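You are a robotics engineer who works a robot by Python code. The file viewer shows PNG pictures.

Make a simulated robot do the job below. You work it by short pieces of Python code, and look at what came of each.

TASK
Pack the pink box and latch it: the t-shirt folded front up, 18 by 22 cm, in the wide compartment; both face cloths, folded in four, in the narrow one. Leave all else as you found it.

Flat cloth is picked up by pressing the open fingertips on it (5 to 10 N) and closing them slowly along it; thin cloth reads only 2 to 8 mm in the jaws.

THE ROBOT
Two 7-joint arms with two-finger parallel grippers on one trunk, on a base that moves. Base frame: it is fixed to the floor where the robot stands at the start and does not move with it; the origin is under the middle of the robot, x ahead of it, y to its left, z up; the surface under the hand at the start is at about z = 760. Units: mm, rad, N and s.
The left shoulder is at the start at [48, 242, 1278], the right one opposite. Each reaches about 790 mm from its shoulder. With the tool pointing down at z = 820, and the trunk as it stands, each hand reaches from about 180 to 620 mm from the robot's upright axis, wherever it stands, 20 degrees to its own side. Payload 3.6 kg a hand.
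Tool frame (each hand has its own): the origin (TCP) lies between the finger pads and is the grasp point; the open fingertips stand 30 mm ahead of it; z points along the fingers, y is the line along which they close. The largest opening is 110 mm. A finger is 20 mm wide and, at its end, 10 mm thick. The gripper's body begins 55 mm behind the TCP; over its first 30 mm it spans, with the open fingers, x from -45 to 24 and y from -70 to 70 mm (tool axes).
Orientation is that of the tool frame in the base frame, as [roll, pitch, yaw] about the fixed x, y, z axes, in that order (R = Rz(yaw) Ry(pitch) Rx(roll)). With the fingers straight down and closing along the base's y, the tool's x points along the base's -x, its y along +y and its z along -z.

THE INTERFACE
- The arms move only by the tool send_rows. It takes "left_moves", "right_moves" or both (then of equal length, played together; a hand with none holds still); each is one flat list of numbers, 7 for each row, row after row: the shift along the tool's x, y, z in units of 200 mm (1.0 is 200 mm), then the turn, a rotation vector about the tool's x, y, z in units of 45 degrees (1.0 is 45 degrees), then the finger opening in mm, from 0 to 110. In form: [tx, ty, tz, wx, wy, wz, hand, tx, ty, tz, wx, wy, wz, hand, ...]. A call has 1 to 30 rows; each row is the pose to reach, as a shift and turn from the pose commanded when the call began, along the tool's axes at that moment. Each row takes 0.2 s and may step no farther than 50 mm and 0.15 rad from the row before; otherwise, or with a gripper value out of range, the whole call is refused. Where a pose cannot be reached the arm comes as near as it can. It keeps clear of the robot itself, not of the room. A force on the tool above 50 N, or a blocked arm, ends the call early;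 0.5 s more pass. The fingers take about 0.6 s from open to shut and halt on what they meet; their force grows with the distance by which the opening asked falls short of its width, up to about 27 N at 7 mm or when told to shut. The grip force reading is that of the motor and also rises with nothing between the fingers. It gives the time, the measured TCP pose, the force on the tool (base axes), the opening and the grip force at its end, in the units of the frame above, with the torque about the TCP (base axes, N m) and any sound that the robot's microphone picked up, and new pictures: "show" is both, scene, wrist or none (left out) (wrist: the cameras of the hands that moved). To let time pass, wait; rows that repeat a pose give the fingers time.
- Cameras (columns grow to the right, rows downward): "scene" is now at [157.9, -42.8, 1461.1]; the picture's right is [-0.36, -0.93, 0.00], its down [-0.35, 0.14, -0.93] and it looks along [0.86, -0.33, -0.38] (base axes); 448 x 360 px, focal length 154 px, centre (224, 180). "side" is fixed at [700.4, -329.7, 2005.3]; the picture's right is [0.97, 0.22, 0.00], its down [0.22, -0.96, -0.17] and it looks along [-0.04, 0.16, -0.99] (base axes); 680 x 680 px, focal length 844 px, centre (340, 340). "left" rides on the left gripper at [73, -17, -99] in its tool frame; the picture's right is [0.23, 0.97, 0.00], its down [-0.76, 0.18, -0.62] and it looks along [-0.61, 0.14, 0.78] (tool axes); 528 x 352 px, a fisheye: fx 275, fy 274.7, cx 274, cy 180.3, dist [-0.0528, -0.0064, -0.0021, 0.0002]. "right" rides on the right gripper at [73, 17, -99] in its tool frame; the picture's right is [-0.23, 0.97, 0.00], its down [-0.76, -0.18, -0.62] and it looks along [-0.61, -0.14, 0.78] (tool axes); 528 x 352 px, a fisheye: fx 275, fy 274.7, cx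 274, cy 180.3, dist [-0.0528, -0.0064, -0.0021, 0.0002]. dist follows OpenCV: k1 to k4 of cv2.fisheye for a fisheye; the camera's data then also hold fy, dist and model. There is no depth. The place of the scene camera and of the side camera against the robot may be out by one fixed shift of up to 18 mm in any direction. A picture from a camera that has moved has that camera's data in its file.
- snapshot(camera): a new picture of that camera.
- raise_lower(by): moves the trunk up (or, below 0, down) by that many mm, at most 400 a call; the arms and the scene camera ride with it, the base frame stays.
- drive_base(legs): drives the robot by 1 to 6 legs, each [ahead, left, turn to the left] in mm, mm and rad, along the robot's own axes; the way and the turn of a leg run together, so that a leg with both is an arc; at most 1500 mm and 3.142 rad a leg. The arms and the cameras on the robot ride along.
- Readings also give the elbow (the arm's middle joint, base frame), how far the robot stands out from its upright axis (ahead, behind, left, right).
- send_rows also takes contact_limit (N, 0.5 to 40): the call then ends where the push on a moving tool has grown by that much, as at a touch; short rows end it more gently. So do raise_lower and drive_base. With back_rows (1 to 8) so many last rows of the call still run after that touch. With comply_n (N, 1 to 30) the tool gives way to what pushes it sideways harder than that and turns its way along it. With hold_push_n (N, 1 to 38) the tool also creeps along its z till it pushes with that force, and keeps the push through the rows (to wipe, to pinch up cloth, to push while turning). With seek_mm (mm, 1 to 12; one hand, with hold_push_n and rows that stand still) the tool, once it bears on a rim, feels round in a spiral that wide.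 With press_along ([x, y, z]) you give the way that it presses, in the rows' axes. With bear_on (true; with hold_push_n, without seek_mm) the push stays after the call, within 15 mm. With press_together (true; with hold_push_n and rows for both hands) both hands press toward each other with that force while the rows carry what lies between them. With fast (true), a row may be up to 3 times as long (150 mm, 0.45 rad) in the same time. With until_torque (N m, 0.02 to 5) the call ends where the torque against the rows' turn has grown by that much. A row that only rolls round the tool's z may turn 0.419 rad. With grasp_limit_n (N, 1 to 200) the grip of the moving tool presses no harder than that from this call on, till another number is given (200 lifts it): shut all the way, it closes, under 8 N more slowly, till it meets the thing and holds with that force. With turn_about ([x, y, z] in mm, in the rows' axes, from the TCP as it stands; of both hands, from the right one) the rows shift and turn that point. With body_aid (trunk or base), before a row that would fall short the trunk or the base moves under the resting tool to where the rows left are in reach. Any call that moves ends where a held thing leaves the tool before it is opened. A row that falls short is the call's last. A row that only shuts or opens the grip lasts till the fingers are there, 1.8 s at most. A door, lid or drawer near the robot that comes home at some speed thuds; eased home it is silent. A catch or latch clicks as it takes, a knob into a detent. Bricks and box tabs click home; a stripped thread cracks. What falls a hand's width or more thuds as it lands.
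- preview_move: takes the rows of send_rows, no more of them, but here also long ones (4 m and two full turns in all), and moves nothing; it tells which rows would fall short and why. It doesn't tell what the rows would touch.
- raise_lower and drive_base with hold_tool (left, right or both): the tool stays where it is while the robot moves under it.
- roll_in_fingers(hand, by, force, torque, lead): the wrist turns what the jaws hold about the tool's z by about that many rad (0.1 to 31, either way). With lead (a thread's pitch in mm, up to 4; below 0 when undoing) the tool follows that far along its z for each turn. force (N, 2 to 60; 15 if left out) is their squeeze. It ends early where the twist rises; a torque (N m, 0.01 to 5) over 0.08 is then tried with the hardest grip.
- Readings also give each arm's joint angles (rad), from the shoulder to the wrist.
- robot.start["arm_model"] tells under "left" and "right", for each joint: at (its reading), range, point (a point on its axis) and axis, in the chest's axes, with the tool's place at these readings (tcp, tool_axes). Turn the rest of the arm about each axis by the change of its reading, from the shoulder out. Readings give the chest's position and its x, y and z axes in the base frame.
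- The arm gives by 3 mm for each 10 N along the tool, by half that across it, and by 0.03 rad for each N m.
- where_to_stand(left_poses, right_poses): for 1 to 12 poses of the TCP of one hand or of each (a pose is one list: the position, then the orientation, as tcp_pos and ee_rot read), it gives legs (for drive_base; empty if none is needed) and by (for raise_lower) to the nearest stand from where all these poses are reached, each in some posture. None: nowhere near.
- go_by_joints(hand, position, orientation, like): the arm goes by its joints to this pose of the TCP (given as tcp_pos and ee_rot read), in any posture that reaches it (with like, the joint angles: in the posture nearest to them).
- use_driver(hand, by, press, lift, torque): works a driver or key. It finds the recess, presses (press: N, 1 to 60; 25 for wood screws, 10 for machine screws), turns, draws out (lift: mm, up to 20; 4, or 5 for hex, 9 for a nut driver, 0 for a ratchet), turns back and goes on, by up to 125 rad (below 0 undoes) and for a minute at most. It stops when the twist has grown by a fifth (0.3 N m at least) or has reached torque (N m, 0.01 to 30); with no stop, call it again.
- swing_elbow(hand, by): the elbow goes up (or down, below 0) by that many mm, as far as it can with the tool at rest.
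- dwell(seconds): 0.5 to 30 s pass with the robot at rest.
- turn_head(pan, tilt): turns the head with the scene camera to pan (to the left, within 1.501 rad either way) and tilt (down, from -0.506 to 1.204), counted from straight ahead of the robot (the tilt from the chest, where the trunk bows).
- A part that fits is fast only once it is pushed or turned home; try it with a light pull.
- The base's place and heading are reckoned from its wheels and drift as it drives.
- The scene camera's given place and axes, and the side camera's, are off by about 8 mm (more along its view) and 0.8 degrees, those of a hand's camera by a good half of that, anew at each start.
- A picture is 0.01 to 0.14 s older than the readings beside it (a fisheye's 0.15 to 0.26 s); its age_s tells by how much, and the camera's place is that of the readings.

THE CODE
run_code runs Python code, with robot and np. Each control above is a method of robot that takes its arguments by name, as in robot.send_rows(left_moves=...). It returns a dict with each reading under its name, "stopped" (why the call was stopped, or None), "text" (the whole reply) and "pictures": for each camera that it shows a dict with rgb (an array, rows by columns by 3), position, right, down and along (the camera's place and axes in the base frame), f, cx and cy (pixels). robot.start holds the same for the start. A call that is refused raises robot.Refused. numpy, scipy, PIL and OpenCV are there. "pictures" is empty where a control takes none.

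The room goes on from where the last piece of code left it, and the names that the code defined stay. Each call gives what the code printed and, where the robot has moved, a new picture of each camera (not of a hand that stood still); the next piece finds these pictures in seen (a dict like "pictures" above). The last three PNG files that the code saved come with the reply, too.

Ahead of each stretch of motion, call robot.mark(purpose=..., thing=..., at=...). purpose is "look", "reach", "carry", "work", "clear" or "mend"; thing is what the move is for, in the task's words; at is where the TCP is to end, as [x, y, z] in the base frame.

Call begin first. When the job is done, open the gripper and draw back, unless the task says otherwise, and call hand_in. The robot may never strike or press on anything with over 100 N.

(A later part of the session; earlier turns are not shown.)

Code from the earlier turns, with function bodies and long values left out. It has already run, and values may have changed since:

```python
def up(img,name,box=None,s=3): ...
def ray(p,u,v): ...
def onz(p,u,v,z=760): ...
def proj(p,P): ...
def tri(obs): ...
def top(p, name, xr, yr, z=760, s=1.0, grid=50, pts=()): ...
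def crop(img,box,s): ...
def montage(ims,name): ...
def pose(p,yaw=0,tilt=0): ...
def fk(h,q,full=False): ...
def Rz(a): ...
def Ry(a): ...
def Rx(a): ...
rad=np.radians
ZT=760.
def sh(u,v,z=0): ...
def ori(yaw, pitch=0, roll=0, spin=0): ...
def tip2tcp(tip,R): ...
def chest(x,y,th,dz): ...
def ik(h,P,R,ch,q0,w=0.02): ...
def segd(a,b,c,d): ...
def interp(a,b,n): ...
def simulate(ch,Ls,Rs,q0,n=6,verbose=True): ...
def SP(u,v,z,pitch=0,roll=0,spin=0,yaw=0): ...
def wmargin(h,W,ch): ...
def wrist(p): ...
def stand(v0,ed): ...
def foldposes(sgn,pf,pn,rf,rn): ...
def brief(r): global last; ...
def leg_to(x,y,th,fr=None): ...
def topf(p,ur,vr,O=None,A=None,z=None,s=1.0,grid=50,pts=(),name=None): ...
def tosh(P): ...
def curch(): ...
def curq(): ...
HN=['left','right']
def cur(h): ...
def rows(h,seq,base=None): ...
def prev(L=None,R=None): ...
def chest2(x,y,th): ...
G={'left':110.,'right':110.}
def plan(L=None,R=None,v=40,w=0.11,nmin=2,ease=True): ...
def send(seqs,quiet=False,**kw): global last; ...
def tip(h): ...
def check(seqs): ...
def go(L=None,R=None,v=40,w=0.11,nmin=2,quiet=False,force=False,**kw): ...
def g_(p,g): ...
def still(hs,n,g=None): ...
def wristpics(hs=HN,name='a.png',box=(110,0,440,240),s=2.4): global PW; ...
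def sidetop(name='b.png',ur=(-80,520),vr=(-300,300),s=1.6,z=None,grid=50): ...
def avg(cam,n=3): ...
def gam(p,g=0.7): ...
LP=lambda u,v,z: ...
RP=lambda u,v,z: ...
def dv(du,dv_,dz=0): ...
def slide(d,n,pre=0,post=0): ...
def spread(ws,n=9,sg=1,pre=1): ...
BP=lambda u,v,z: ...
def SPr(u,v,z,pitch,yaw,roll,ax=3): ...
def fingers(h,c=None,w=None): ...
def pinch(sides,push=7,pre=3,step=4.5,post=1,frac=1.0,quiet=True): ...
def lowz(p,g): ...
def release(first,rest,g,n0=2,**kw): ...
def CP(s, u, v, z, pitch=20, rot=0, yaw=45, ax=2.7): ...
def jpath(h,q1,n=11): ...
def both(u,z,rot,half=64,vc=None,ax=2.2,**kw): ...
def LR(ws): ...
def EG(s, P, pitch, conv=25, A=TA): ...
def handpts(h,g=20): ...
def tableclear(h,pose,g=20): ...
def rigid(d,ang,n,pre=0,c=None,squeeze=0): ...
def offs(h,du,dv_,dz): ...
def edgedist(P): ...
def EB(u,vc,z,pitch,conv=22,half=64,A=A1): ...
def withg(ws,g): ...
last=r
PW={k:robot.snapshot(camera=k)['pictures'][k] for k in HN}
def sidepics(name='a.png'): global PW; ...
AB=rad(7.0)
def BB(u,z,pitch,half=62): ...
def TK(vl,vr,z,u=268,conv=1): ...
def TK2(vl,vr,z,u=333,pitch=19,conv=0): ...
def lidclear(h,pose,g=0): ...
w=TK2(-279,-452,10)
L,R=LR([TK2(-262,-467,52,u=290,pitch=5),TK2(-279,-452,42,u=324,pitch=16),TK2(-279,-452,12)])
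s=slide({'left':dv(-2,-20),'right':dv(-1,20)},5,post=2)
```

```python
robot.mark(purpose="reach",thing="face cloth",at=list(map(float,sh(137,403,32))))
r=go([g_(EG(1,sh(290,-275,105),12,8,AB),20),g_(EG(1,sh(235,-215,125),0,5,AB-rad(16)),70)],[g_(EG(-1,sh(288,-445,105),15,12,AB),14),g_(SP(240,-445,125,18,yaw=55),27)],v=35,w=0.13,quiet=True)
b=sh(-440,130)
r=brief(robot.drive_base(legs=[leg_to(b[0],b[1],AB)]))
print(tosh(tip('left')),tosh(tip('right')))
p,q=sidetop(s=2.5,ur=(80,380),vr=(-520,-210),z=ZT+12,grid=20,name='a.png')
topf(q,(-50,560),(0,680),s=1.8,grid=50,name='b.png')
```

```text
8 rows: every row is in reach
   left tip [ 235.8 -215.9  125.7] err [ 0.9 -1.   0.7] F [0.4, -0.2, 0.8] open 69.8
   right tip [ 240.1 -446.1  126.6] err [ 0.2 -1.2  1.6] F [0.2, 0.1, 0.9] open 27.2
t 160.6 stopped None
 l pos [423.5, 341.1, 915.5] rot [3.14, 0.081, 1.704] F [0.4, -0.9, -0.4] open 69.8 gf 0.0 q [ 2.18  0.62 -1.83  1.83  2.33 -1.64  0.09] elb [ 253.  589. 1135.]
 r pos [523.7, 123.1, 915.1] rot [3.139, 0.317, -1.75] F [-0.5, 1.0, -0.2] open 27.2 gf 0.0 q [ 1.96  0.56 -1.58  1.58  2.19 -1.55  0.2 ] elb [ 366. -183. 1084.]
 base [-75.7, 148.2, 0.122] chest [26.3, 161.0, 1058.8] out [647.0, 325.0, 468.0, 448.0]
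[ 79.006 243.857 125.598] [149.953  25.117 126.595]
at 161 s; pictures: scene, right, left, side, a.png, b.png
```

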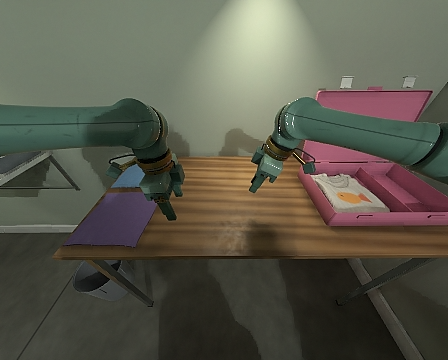

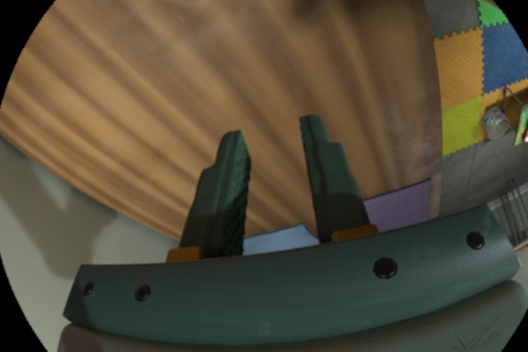

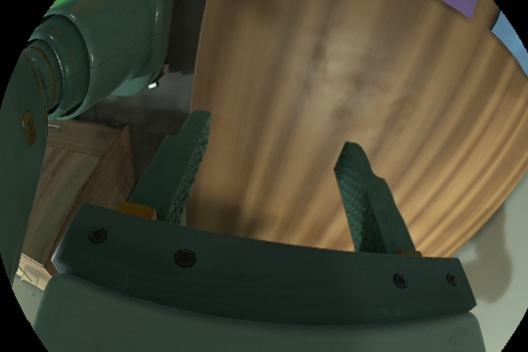

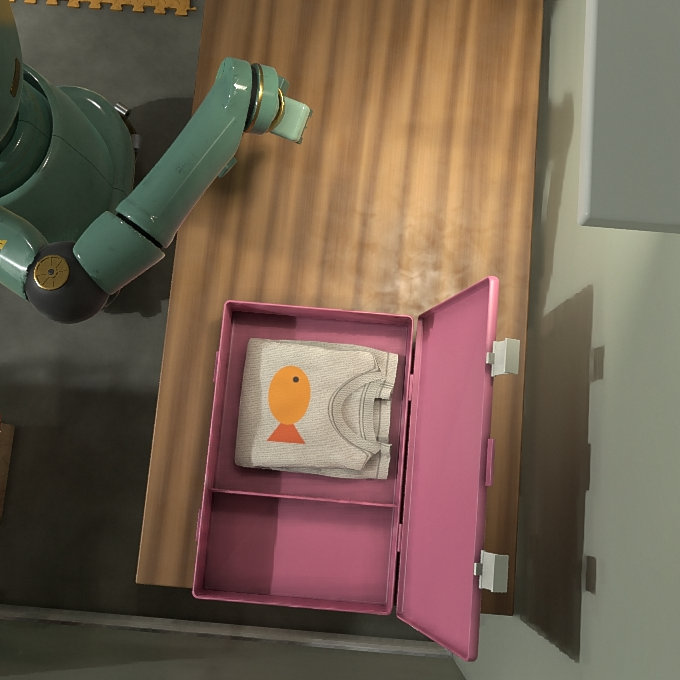

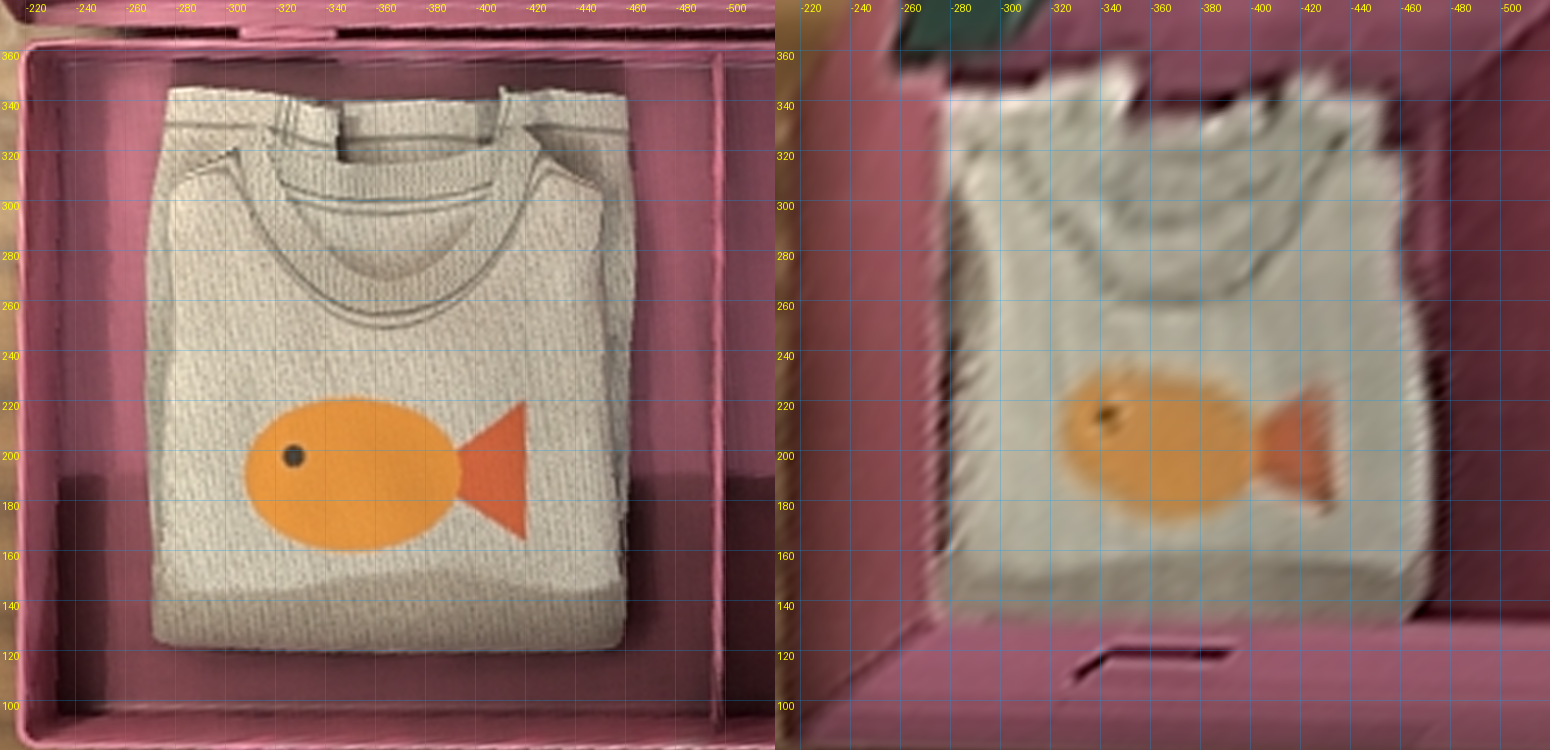

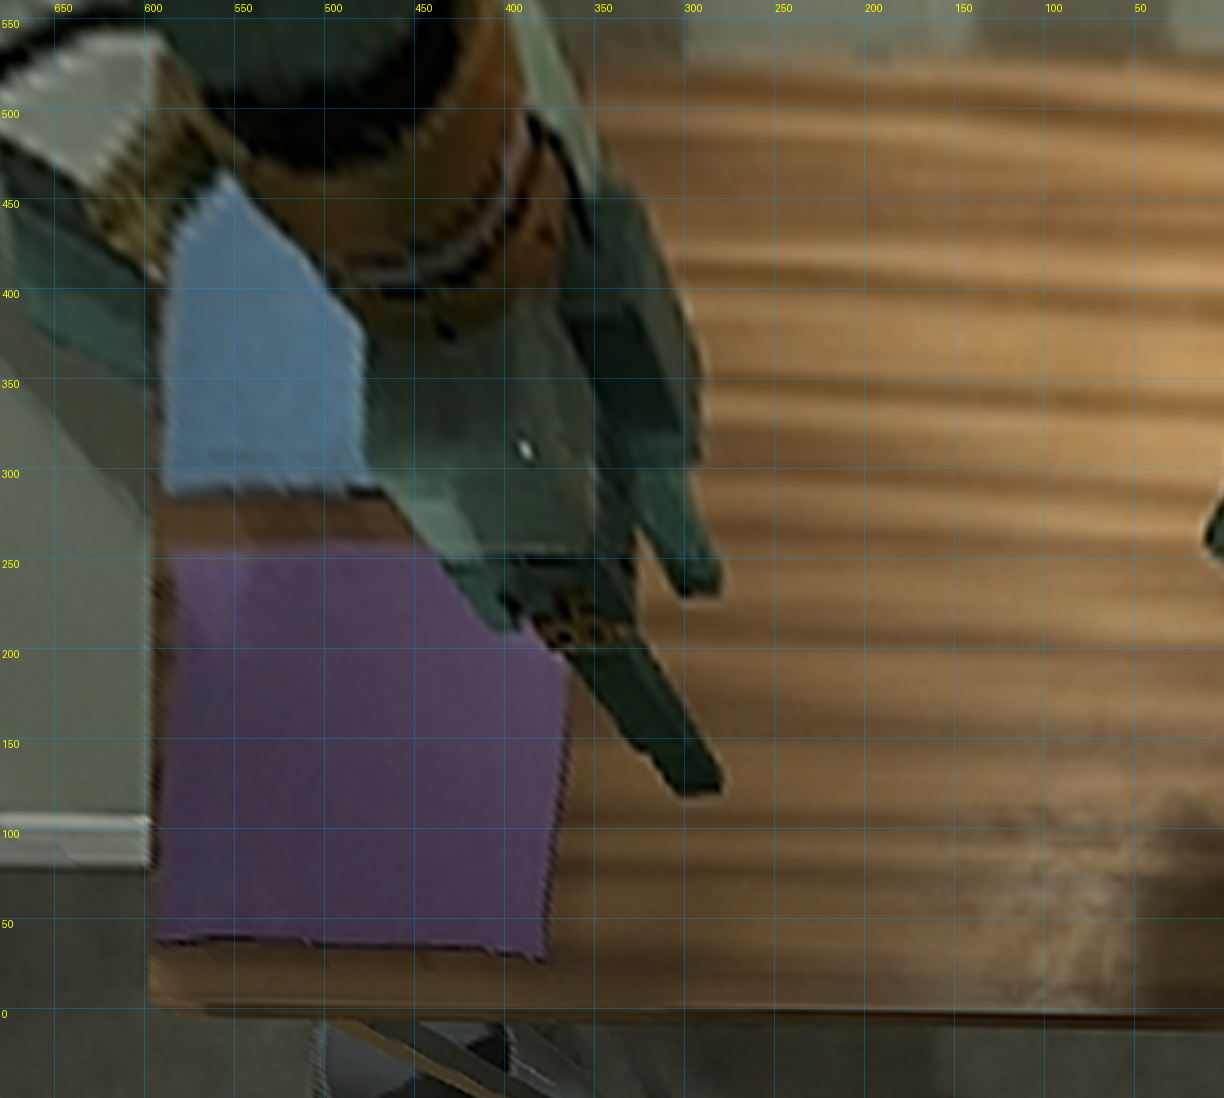

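```python
r=go([g_(SP(135,380,50,yaw=-92.5),110),SP(140,393,7,yaw=-92.5)],None,v=35,quiet=True)
r=send(still(['left'],6),hold_push_n=4,quiet=True)
wristpics(['left'],box=(0,0,528,300),s=2.5)
```

```text
7 rows: every row is in reach
   left tip [139.8 392.4   6.6] err [-0.1 -0.5 -0.4] F [0.5, -0.8, 0.3] open 110.0
   left tip [140.3 393.1   4.2] err [ 0.4  0.8 -2.4] F [1.0, 0.0, 3.8] open 110.0
at 164 s; pictures: scene, left, side, a.png
```

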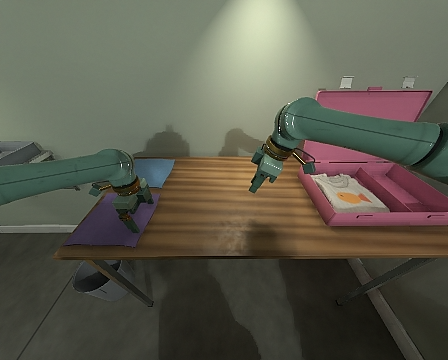

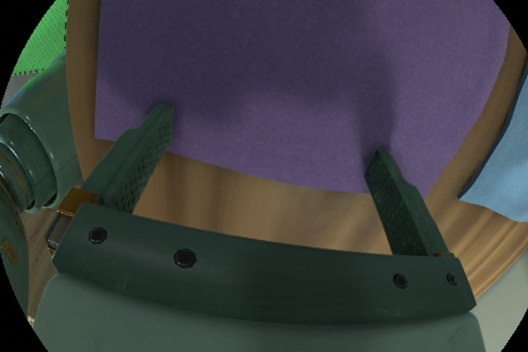

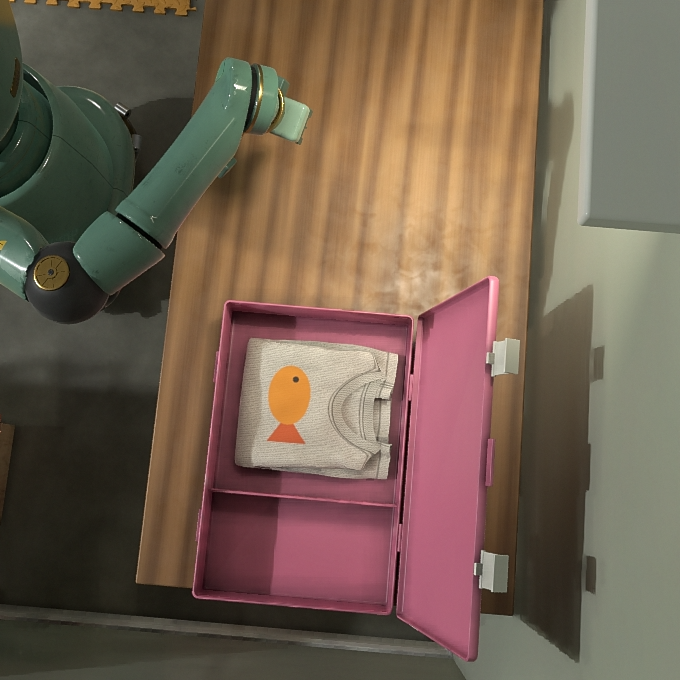

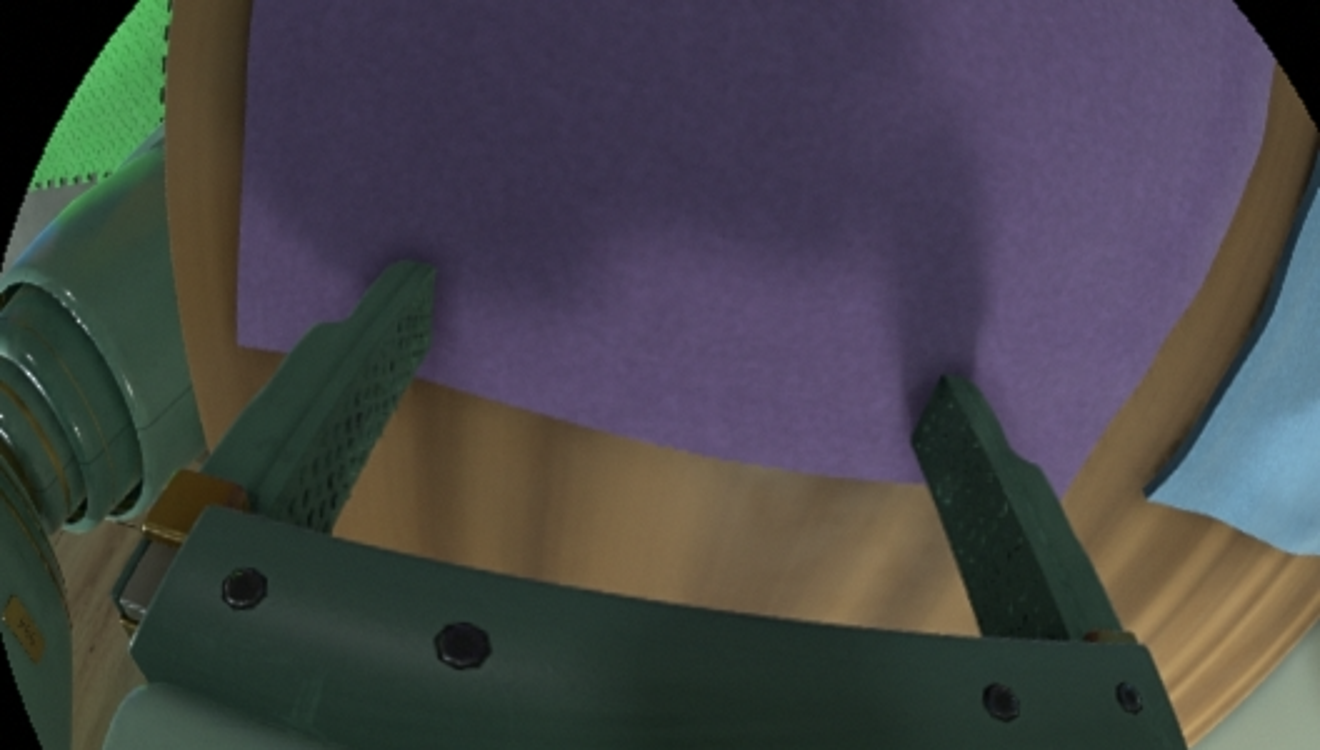

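```python
robot.mark(purpose="reach",thing="face cloth",at=list(map(float,sh(250,60,35))))
r=go(None,[CP(-1,250,-45,70,ax=-1.2)],v=35,quiet=True)
robot.mark(purpose="carry",thing="face cloth",at=list(map(float,sh(150,72,34))))
s=plan([SP(139,200,4.2,yaw=-92),SP(150,72,4.2,yaw=-91.5)],None,v=22)
if check(s):
    r=send(s,hold_push_n=4,quiet=True)
    wristpics(['left'],box=(0,0,528,300),s=2.5)
    p,q=sidetop(s=2,ur=(-30,330),vr=(-30,350),z=ZT+4,grid=20)
```

```text
5 rows: every row is in reach
   right tip [251.6 -43.6  71.1] err [1.4 1.6 1.1] F [1.1, -0.6, -0.5] open 27.2
17 rows: every row is in reach
   left tip [150.3  72.3   3.7] err [ 0.4 -0.  -0.5] F [-0.4, 1.6, 5.3] open 110.0
at 170 s; pictures: scene, right, left, side, a.png, b.png
```

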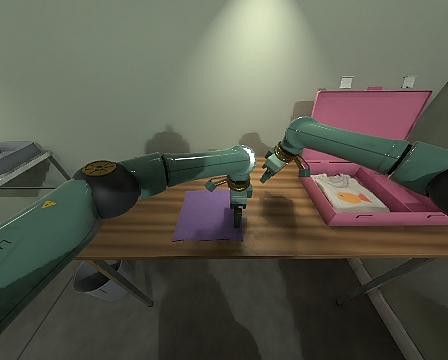

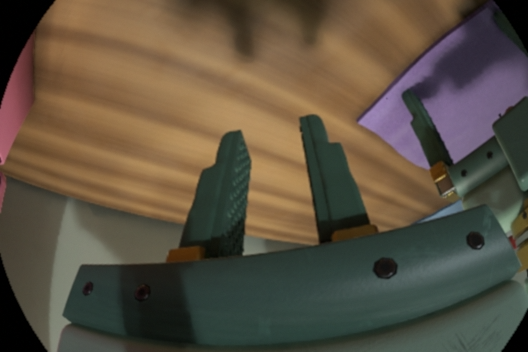

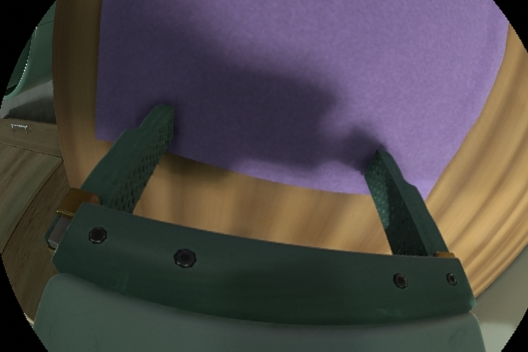

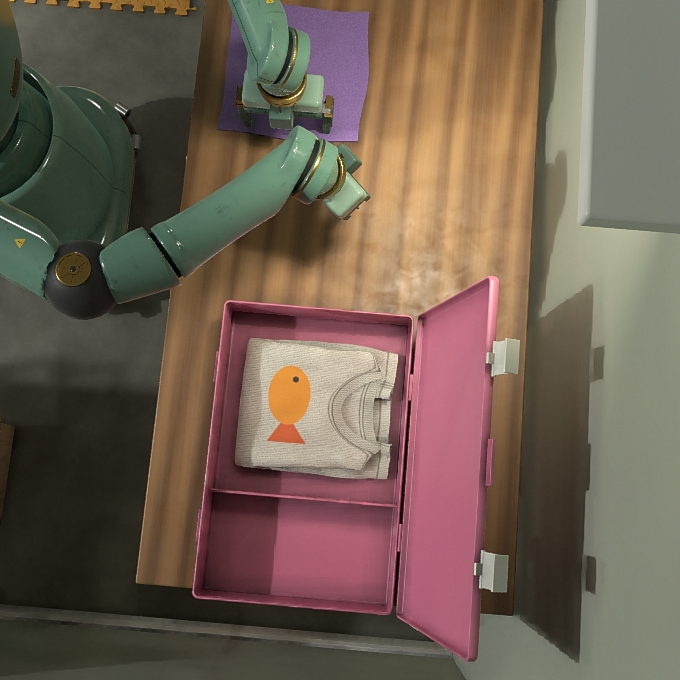

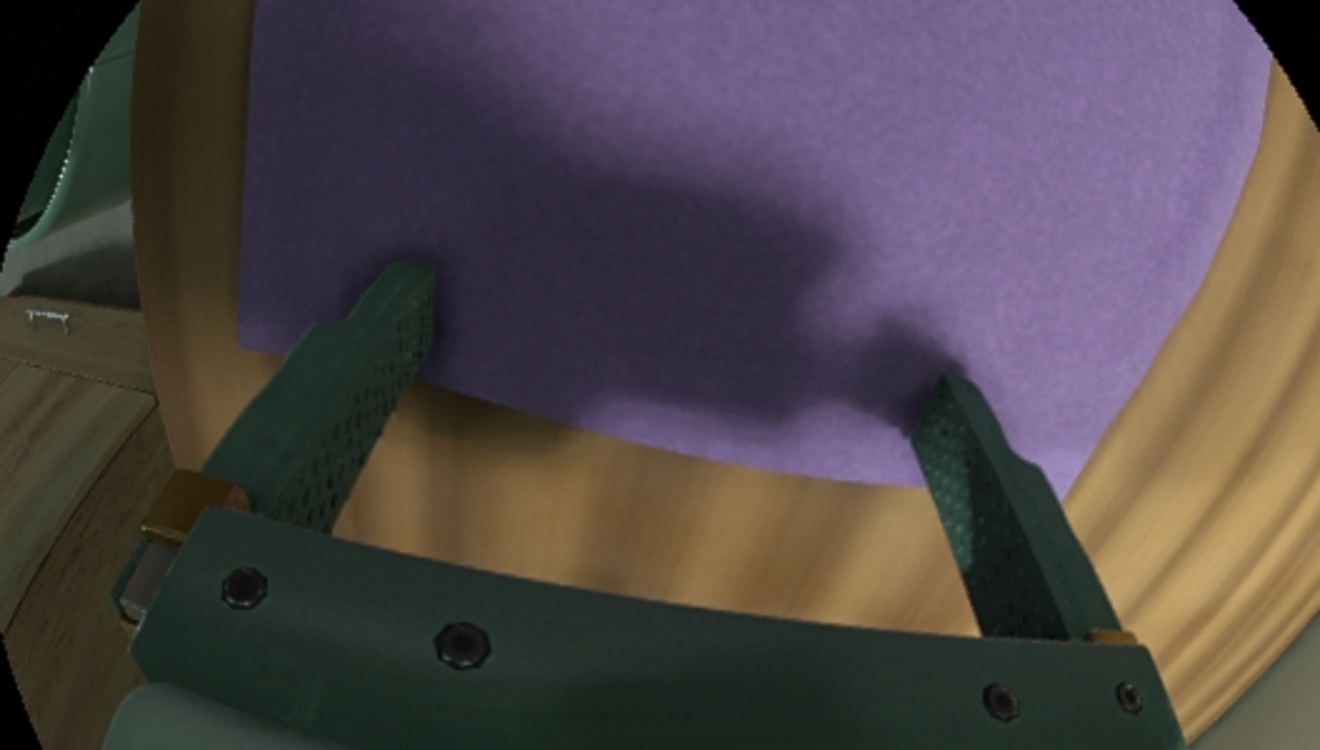

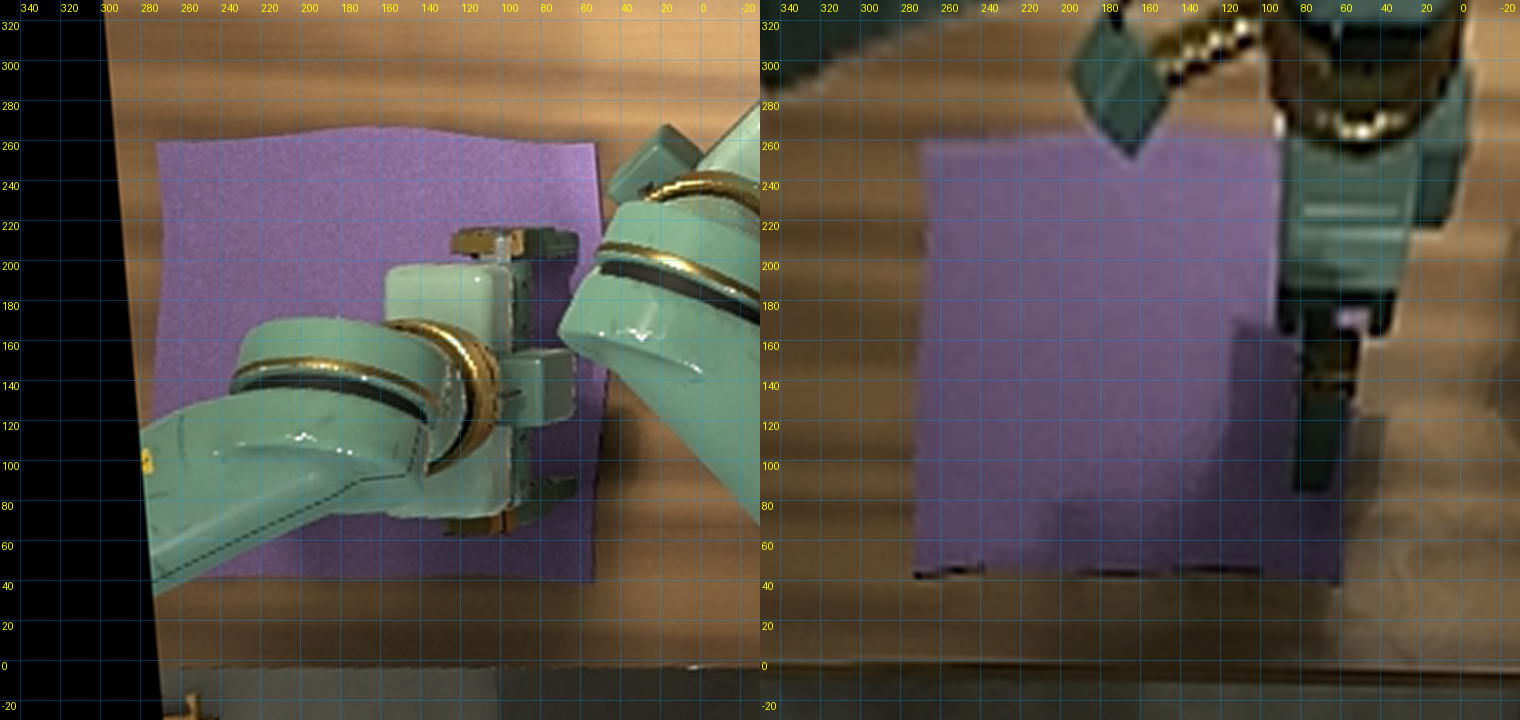

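```python
robot.mark(purpose="reach",thing="face cloth",at=list(map(float,CP(1,247,252,7,ax=0)[0])))
r=go([g_(offs('left',2,4,22),105),g_(CP(1,225,215,45,ax=0,yaw=55,pitch=15),45),g_(CP(1,247,252,28,ax=0),32)],
     [g_(offs('right',0,2,0),32),CP(-1,247,50,45,ax=0),CP(-1,247,73,28,ax=0)],v=34,w=0.13,quiet=True)
wristpics()
montage([topf(PW['left'],(170,320),(170,330),s=5,grid=10,z=ZT+4,pts=fingers('left')),topf(PW['right'],(170,320),(0,160),s=5,grid=10,z=ZT+4,pts=fingers('right'))],'b.png')
```

```text
11 rows: every row is in reach
   left tip [246.  252.9  25.4] err [-1.3  1.  -2.7] F [-0.1, 0.1, -0.9] open 31.8
   right tip [246.4  72.2  27. ] err [-0.4 -0.9 -1. ] F [-0.3, 0.0, -0.4] open 31.1
at 173 s; pictures: scene, right, left, side, a.png, b.png
```

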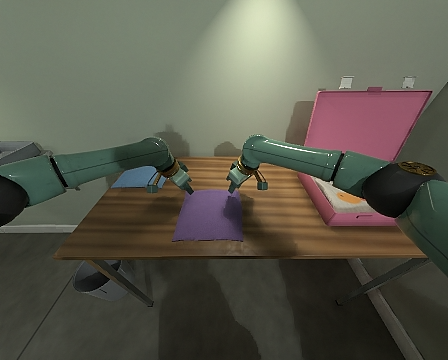

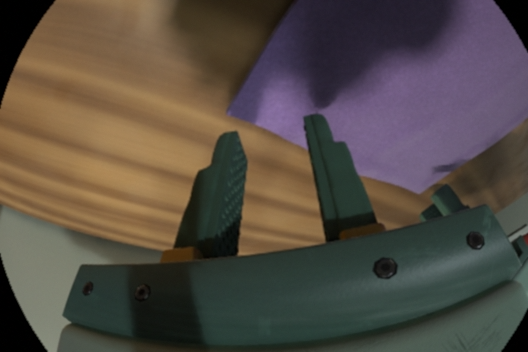

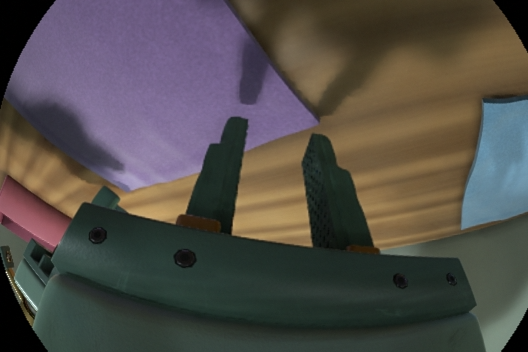

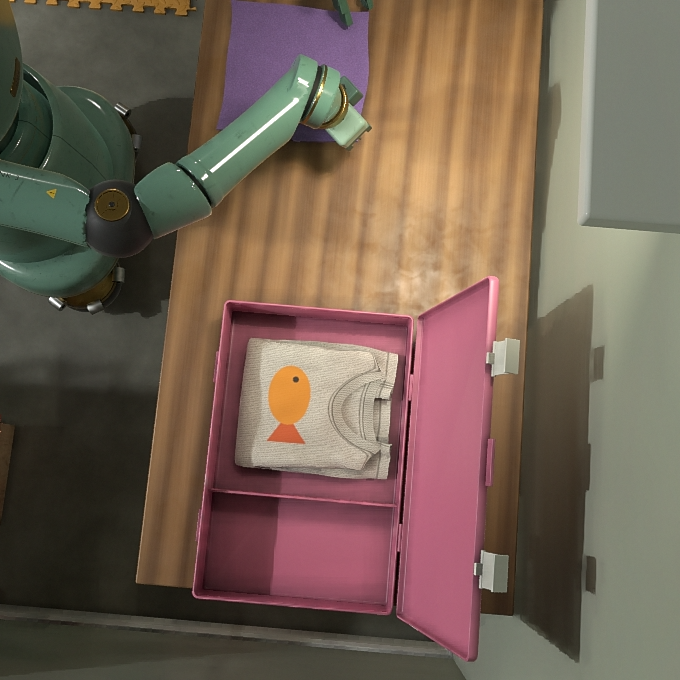

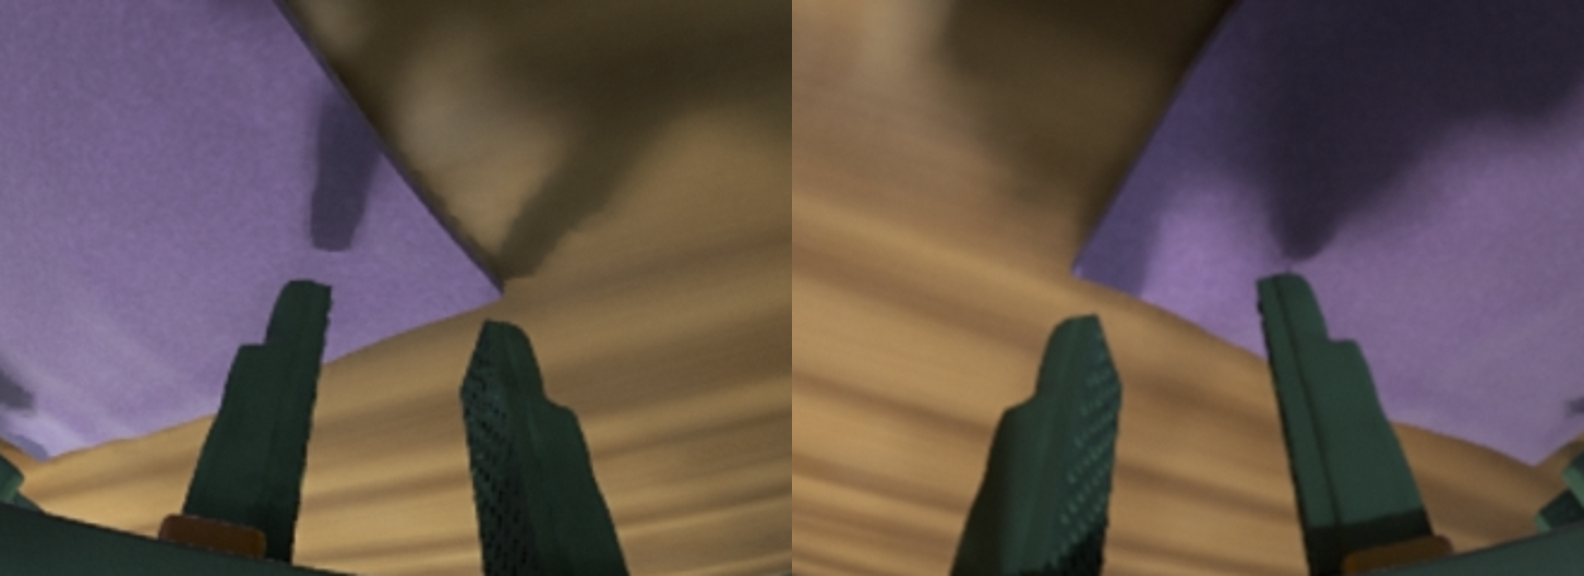

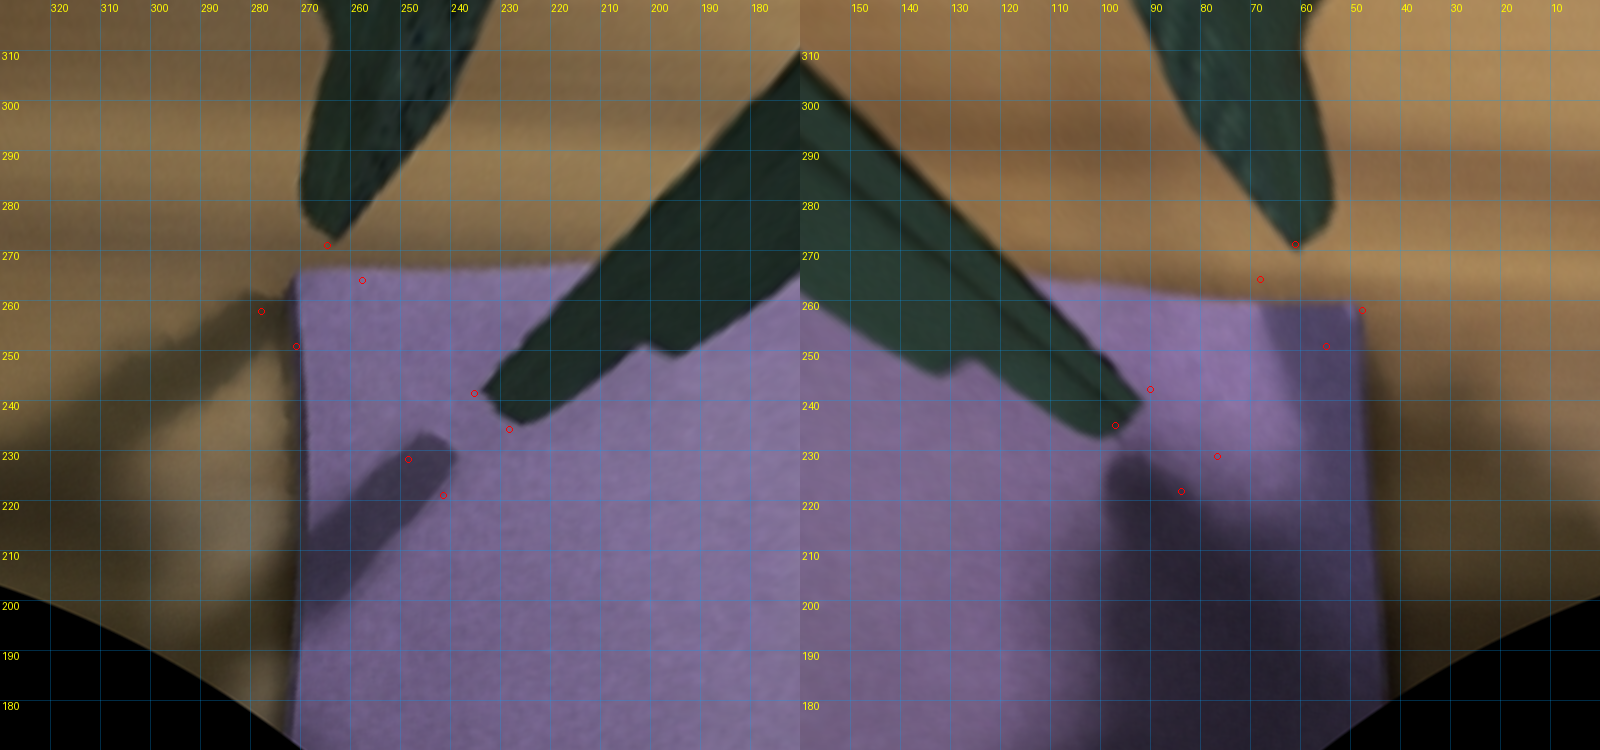

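```python
r=go([CP(1,252.5,250,8.5,ax=0)],[CP(-1,247,70,8.5,ax=0)],v=14,quiet=True)
robot.mark(purpose="work",thing="face cloth",at=list(map(float,CP(1,70,243,20,ax=0,rot=40)[0])))
r=pinch({'left':-1,'right':1},push=7,pre=3,frac=1.0)
wristpics(); p,q=sidetop(s=2,ur=(-30,330),vr=(-30,350),z=ZT+4,grid=20)
```

```text
2 rows: every row is in reach
   left tip [252.3 249.3   8.1] err [-0.2 -0.7 -0.4] F [0.1, -0.5, 0.5] open 31.8
   right tip [246.2  71.1  10.1] err [-1.1  0.9  1.5] F [-0.7, 0.1, 0.4] open 31.1
   left tip [245.8 239.5   5.8] err [ 3.3  0.5 -2.3] F [1.1, 1.4, 7.4] open 4.8
   right tip [239.2  81.2   6.1] err [ 2.1  0.9 -4. ] F [1.0, -1.2, 7.3] open 2.5
at 176 s; pictures: scene, right, left, side, a.png, b.png
```

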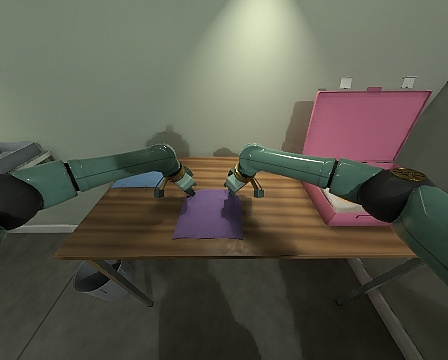

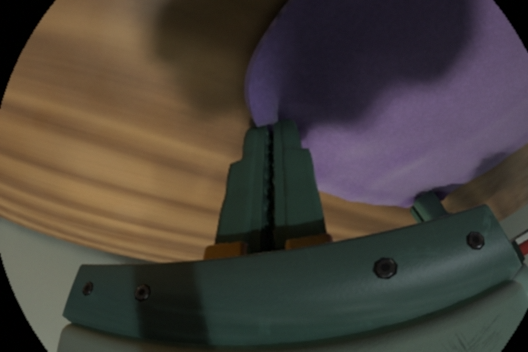

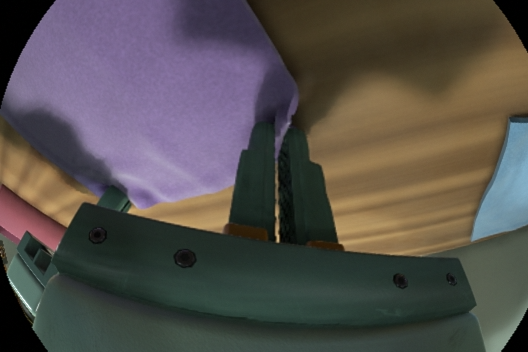

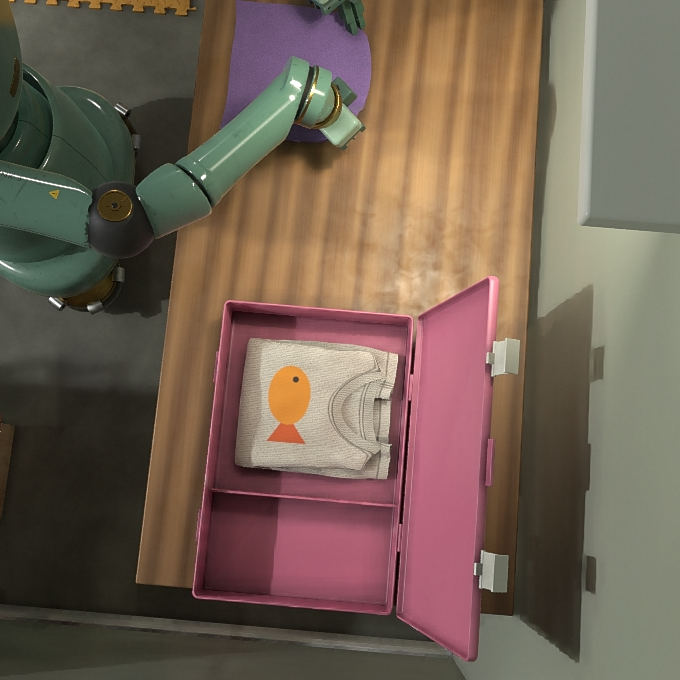

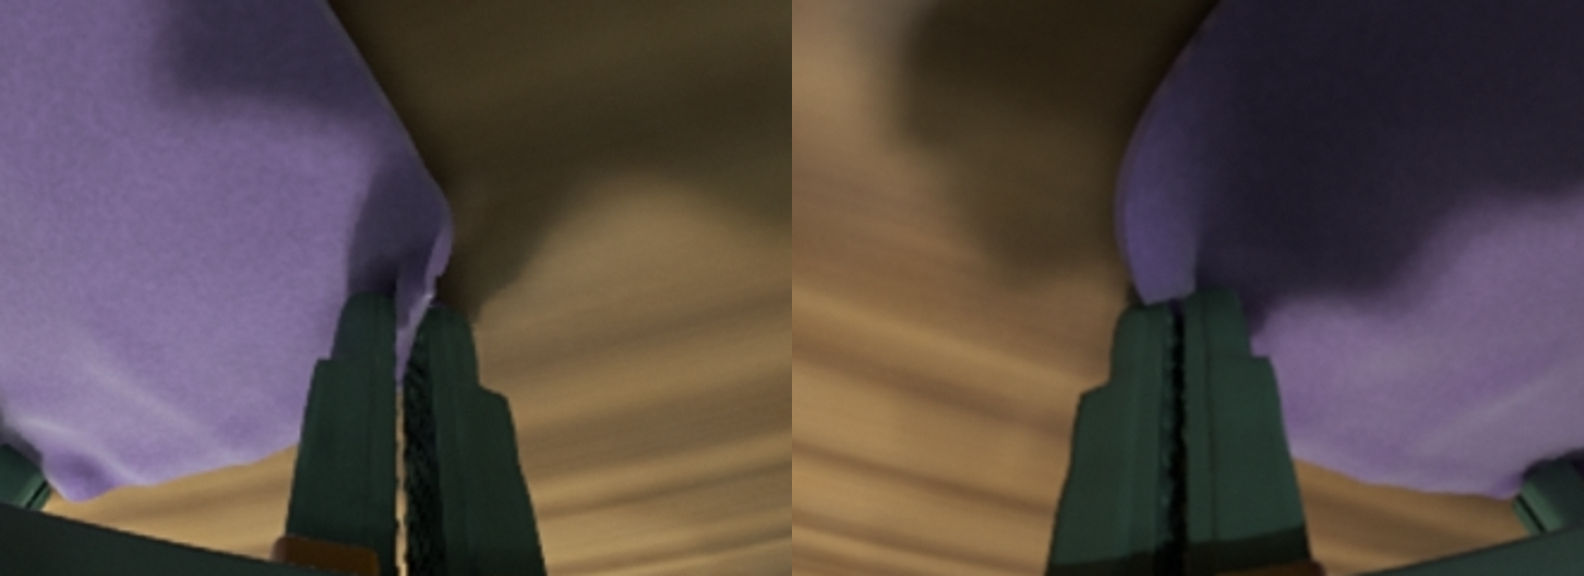

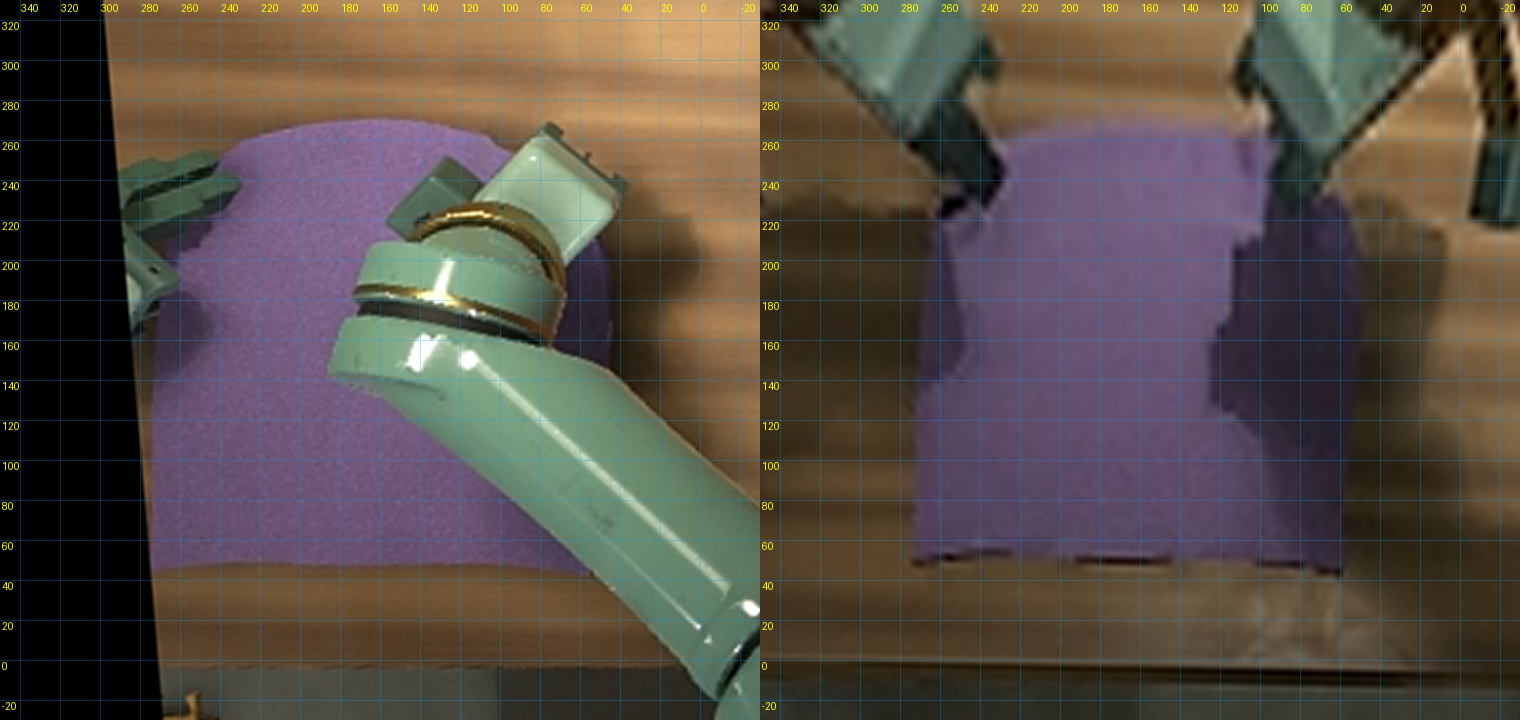

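```python
import inspect
print(tip('left'),tip('right'),G)
print(last['text'])
```

```text
[589.627 358.165 765.839] [605.584 200.499 766.103] {'left': 0, 'right': 0}
t: 176.0
left_tcp_pos: [581.3, 364.3, 794.0]
left_ee_rot: [3.14, 0.352, 2.502]
left_force: [1.1, 1.4, 7.4]
left_moment: [0.05, -0.01, 0.02]
left_opening: 4.8
left_gripper_force: 7.9
left_joint angles: [1.775, 0.471, -1.71, 1.246, 1.88, -1.208, 0.354]
left_elbow: [283.4, 552.1, 1026.1]
right_tcp_pos: [599.0, 192.3, 794.2]
right_ee_rot: [-3.132, 0.358, -2.22]
right_force: [1.0, -1.2, 7.3]
right_moment: [-0.02, -0.04, 0.04]
right_opening: 2.5
right_gripper_force: 3.0
right_joint angles: [1.747, 0.244, -1.667, 1.134, 1.82, -1.243, 0.463]
right_elbow: [382.8, -87.4, 1019.5]
left joints allow a turn about the tool's z of: [3.316, -2.967]
right joints allow a turn about the tool's z of: [2.618, -3.491]
trunk travel left (down, up): [-173.0, 590.0]
robot x, y, heading: [-75.4, 147.9, 0.122]
stands out: [721.0, 325.0, 429.0, 359.0]
chest position: [24.2, 158.3, 1060.2]
chest axes: [[0.9519, 0.119, -0.2822], [-0.124, 0.9923, 0.0], [0.28, 0.035, 0.9594]]
head pan, tilt: [-0.002, 0.7]
at 176 s; pictures: none, as the robot has not moved
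```

```python
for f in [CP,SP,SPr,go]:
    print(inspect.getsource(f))
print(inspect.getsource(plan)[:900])
wristpics(name='a.png')
p,q=sidetop('b.png',ur=(-80,560),vr=(-100,620),s=1.1)
for u,z,rot in [(225,30,3),(195,56,10),(155,68,18),(115,56,27),(88,38,33),(74,22,38)]:
    a=CP(1,u,242,z,rot=rot,ax=0); b=CP(-1,u-2,83,z,rot=rot,ax=0)
    print(u,z,rot,lowz(a,4).round(1),lowz(b,4).round(1),tableclear('left',a),tableclear('right',b))
```

```text
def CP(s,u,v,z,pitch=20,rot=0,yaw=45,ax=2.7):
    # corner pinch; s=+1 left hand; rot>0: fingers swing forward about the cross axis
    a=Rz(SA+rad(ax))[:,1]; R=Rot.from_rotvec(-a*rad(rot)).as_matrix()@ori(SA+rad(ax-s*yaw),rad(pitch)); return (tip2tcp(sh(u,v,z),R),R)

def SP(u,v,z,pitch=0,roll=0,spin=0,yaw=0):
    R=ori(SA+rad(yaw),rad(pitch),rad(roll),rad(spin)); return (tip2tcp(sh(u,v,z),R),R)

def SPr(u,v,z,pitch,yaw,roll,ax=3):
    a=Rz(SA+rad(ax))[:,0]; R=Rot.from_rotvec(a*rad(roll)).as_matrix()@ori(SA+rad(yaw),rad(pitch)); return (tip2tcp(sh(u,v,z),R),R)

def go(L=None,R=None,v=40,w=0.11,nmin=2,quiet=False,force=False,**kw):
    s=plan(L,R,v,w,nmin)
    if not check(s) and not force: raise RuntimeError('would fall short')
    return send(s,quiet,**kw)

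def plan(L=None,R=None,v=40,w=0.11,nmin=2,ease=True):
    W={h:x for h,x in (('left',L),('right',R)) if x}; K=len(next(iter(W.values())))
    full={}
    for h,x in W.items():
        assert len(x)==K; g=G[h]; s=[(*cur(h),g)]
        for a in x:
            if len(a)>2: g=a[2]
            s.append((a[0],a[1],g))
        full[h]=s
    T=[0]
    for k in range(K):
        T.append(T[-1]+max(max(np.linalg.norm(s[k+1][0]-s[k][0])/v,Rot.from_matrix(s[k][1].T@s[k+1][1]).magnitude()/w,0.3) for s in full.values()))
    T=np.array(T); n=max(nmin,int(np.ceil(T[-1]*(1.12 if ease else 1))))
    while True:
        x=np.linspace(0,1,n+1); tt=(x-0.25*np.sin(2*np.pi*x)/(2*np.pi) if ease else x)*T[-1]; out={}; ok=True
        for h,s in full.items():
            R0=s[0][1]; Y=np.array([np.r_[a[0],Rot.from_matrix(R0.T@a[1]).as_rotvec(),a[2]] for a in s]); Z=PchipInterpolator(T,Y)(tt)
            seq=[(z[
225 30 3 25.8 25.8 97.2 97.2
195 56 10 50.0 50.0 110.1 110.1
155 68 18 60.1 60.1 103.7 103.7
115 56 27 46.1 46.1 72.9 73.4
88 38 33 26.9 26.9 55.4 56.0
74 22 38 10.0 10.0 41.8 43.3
at 176 s; pictures: a.png, b.png
```

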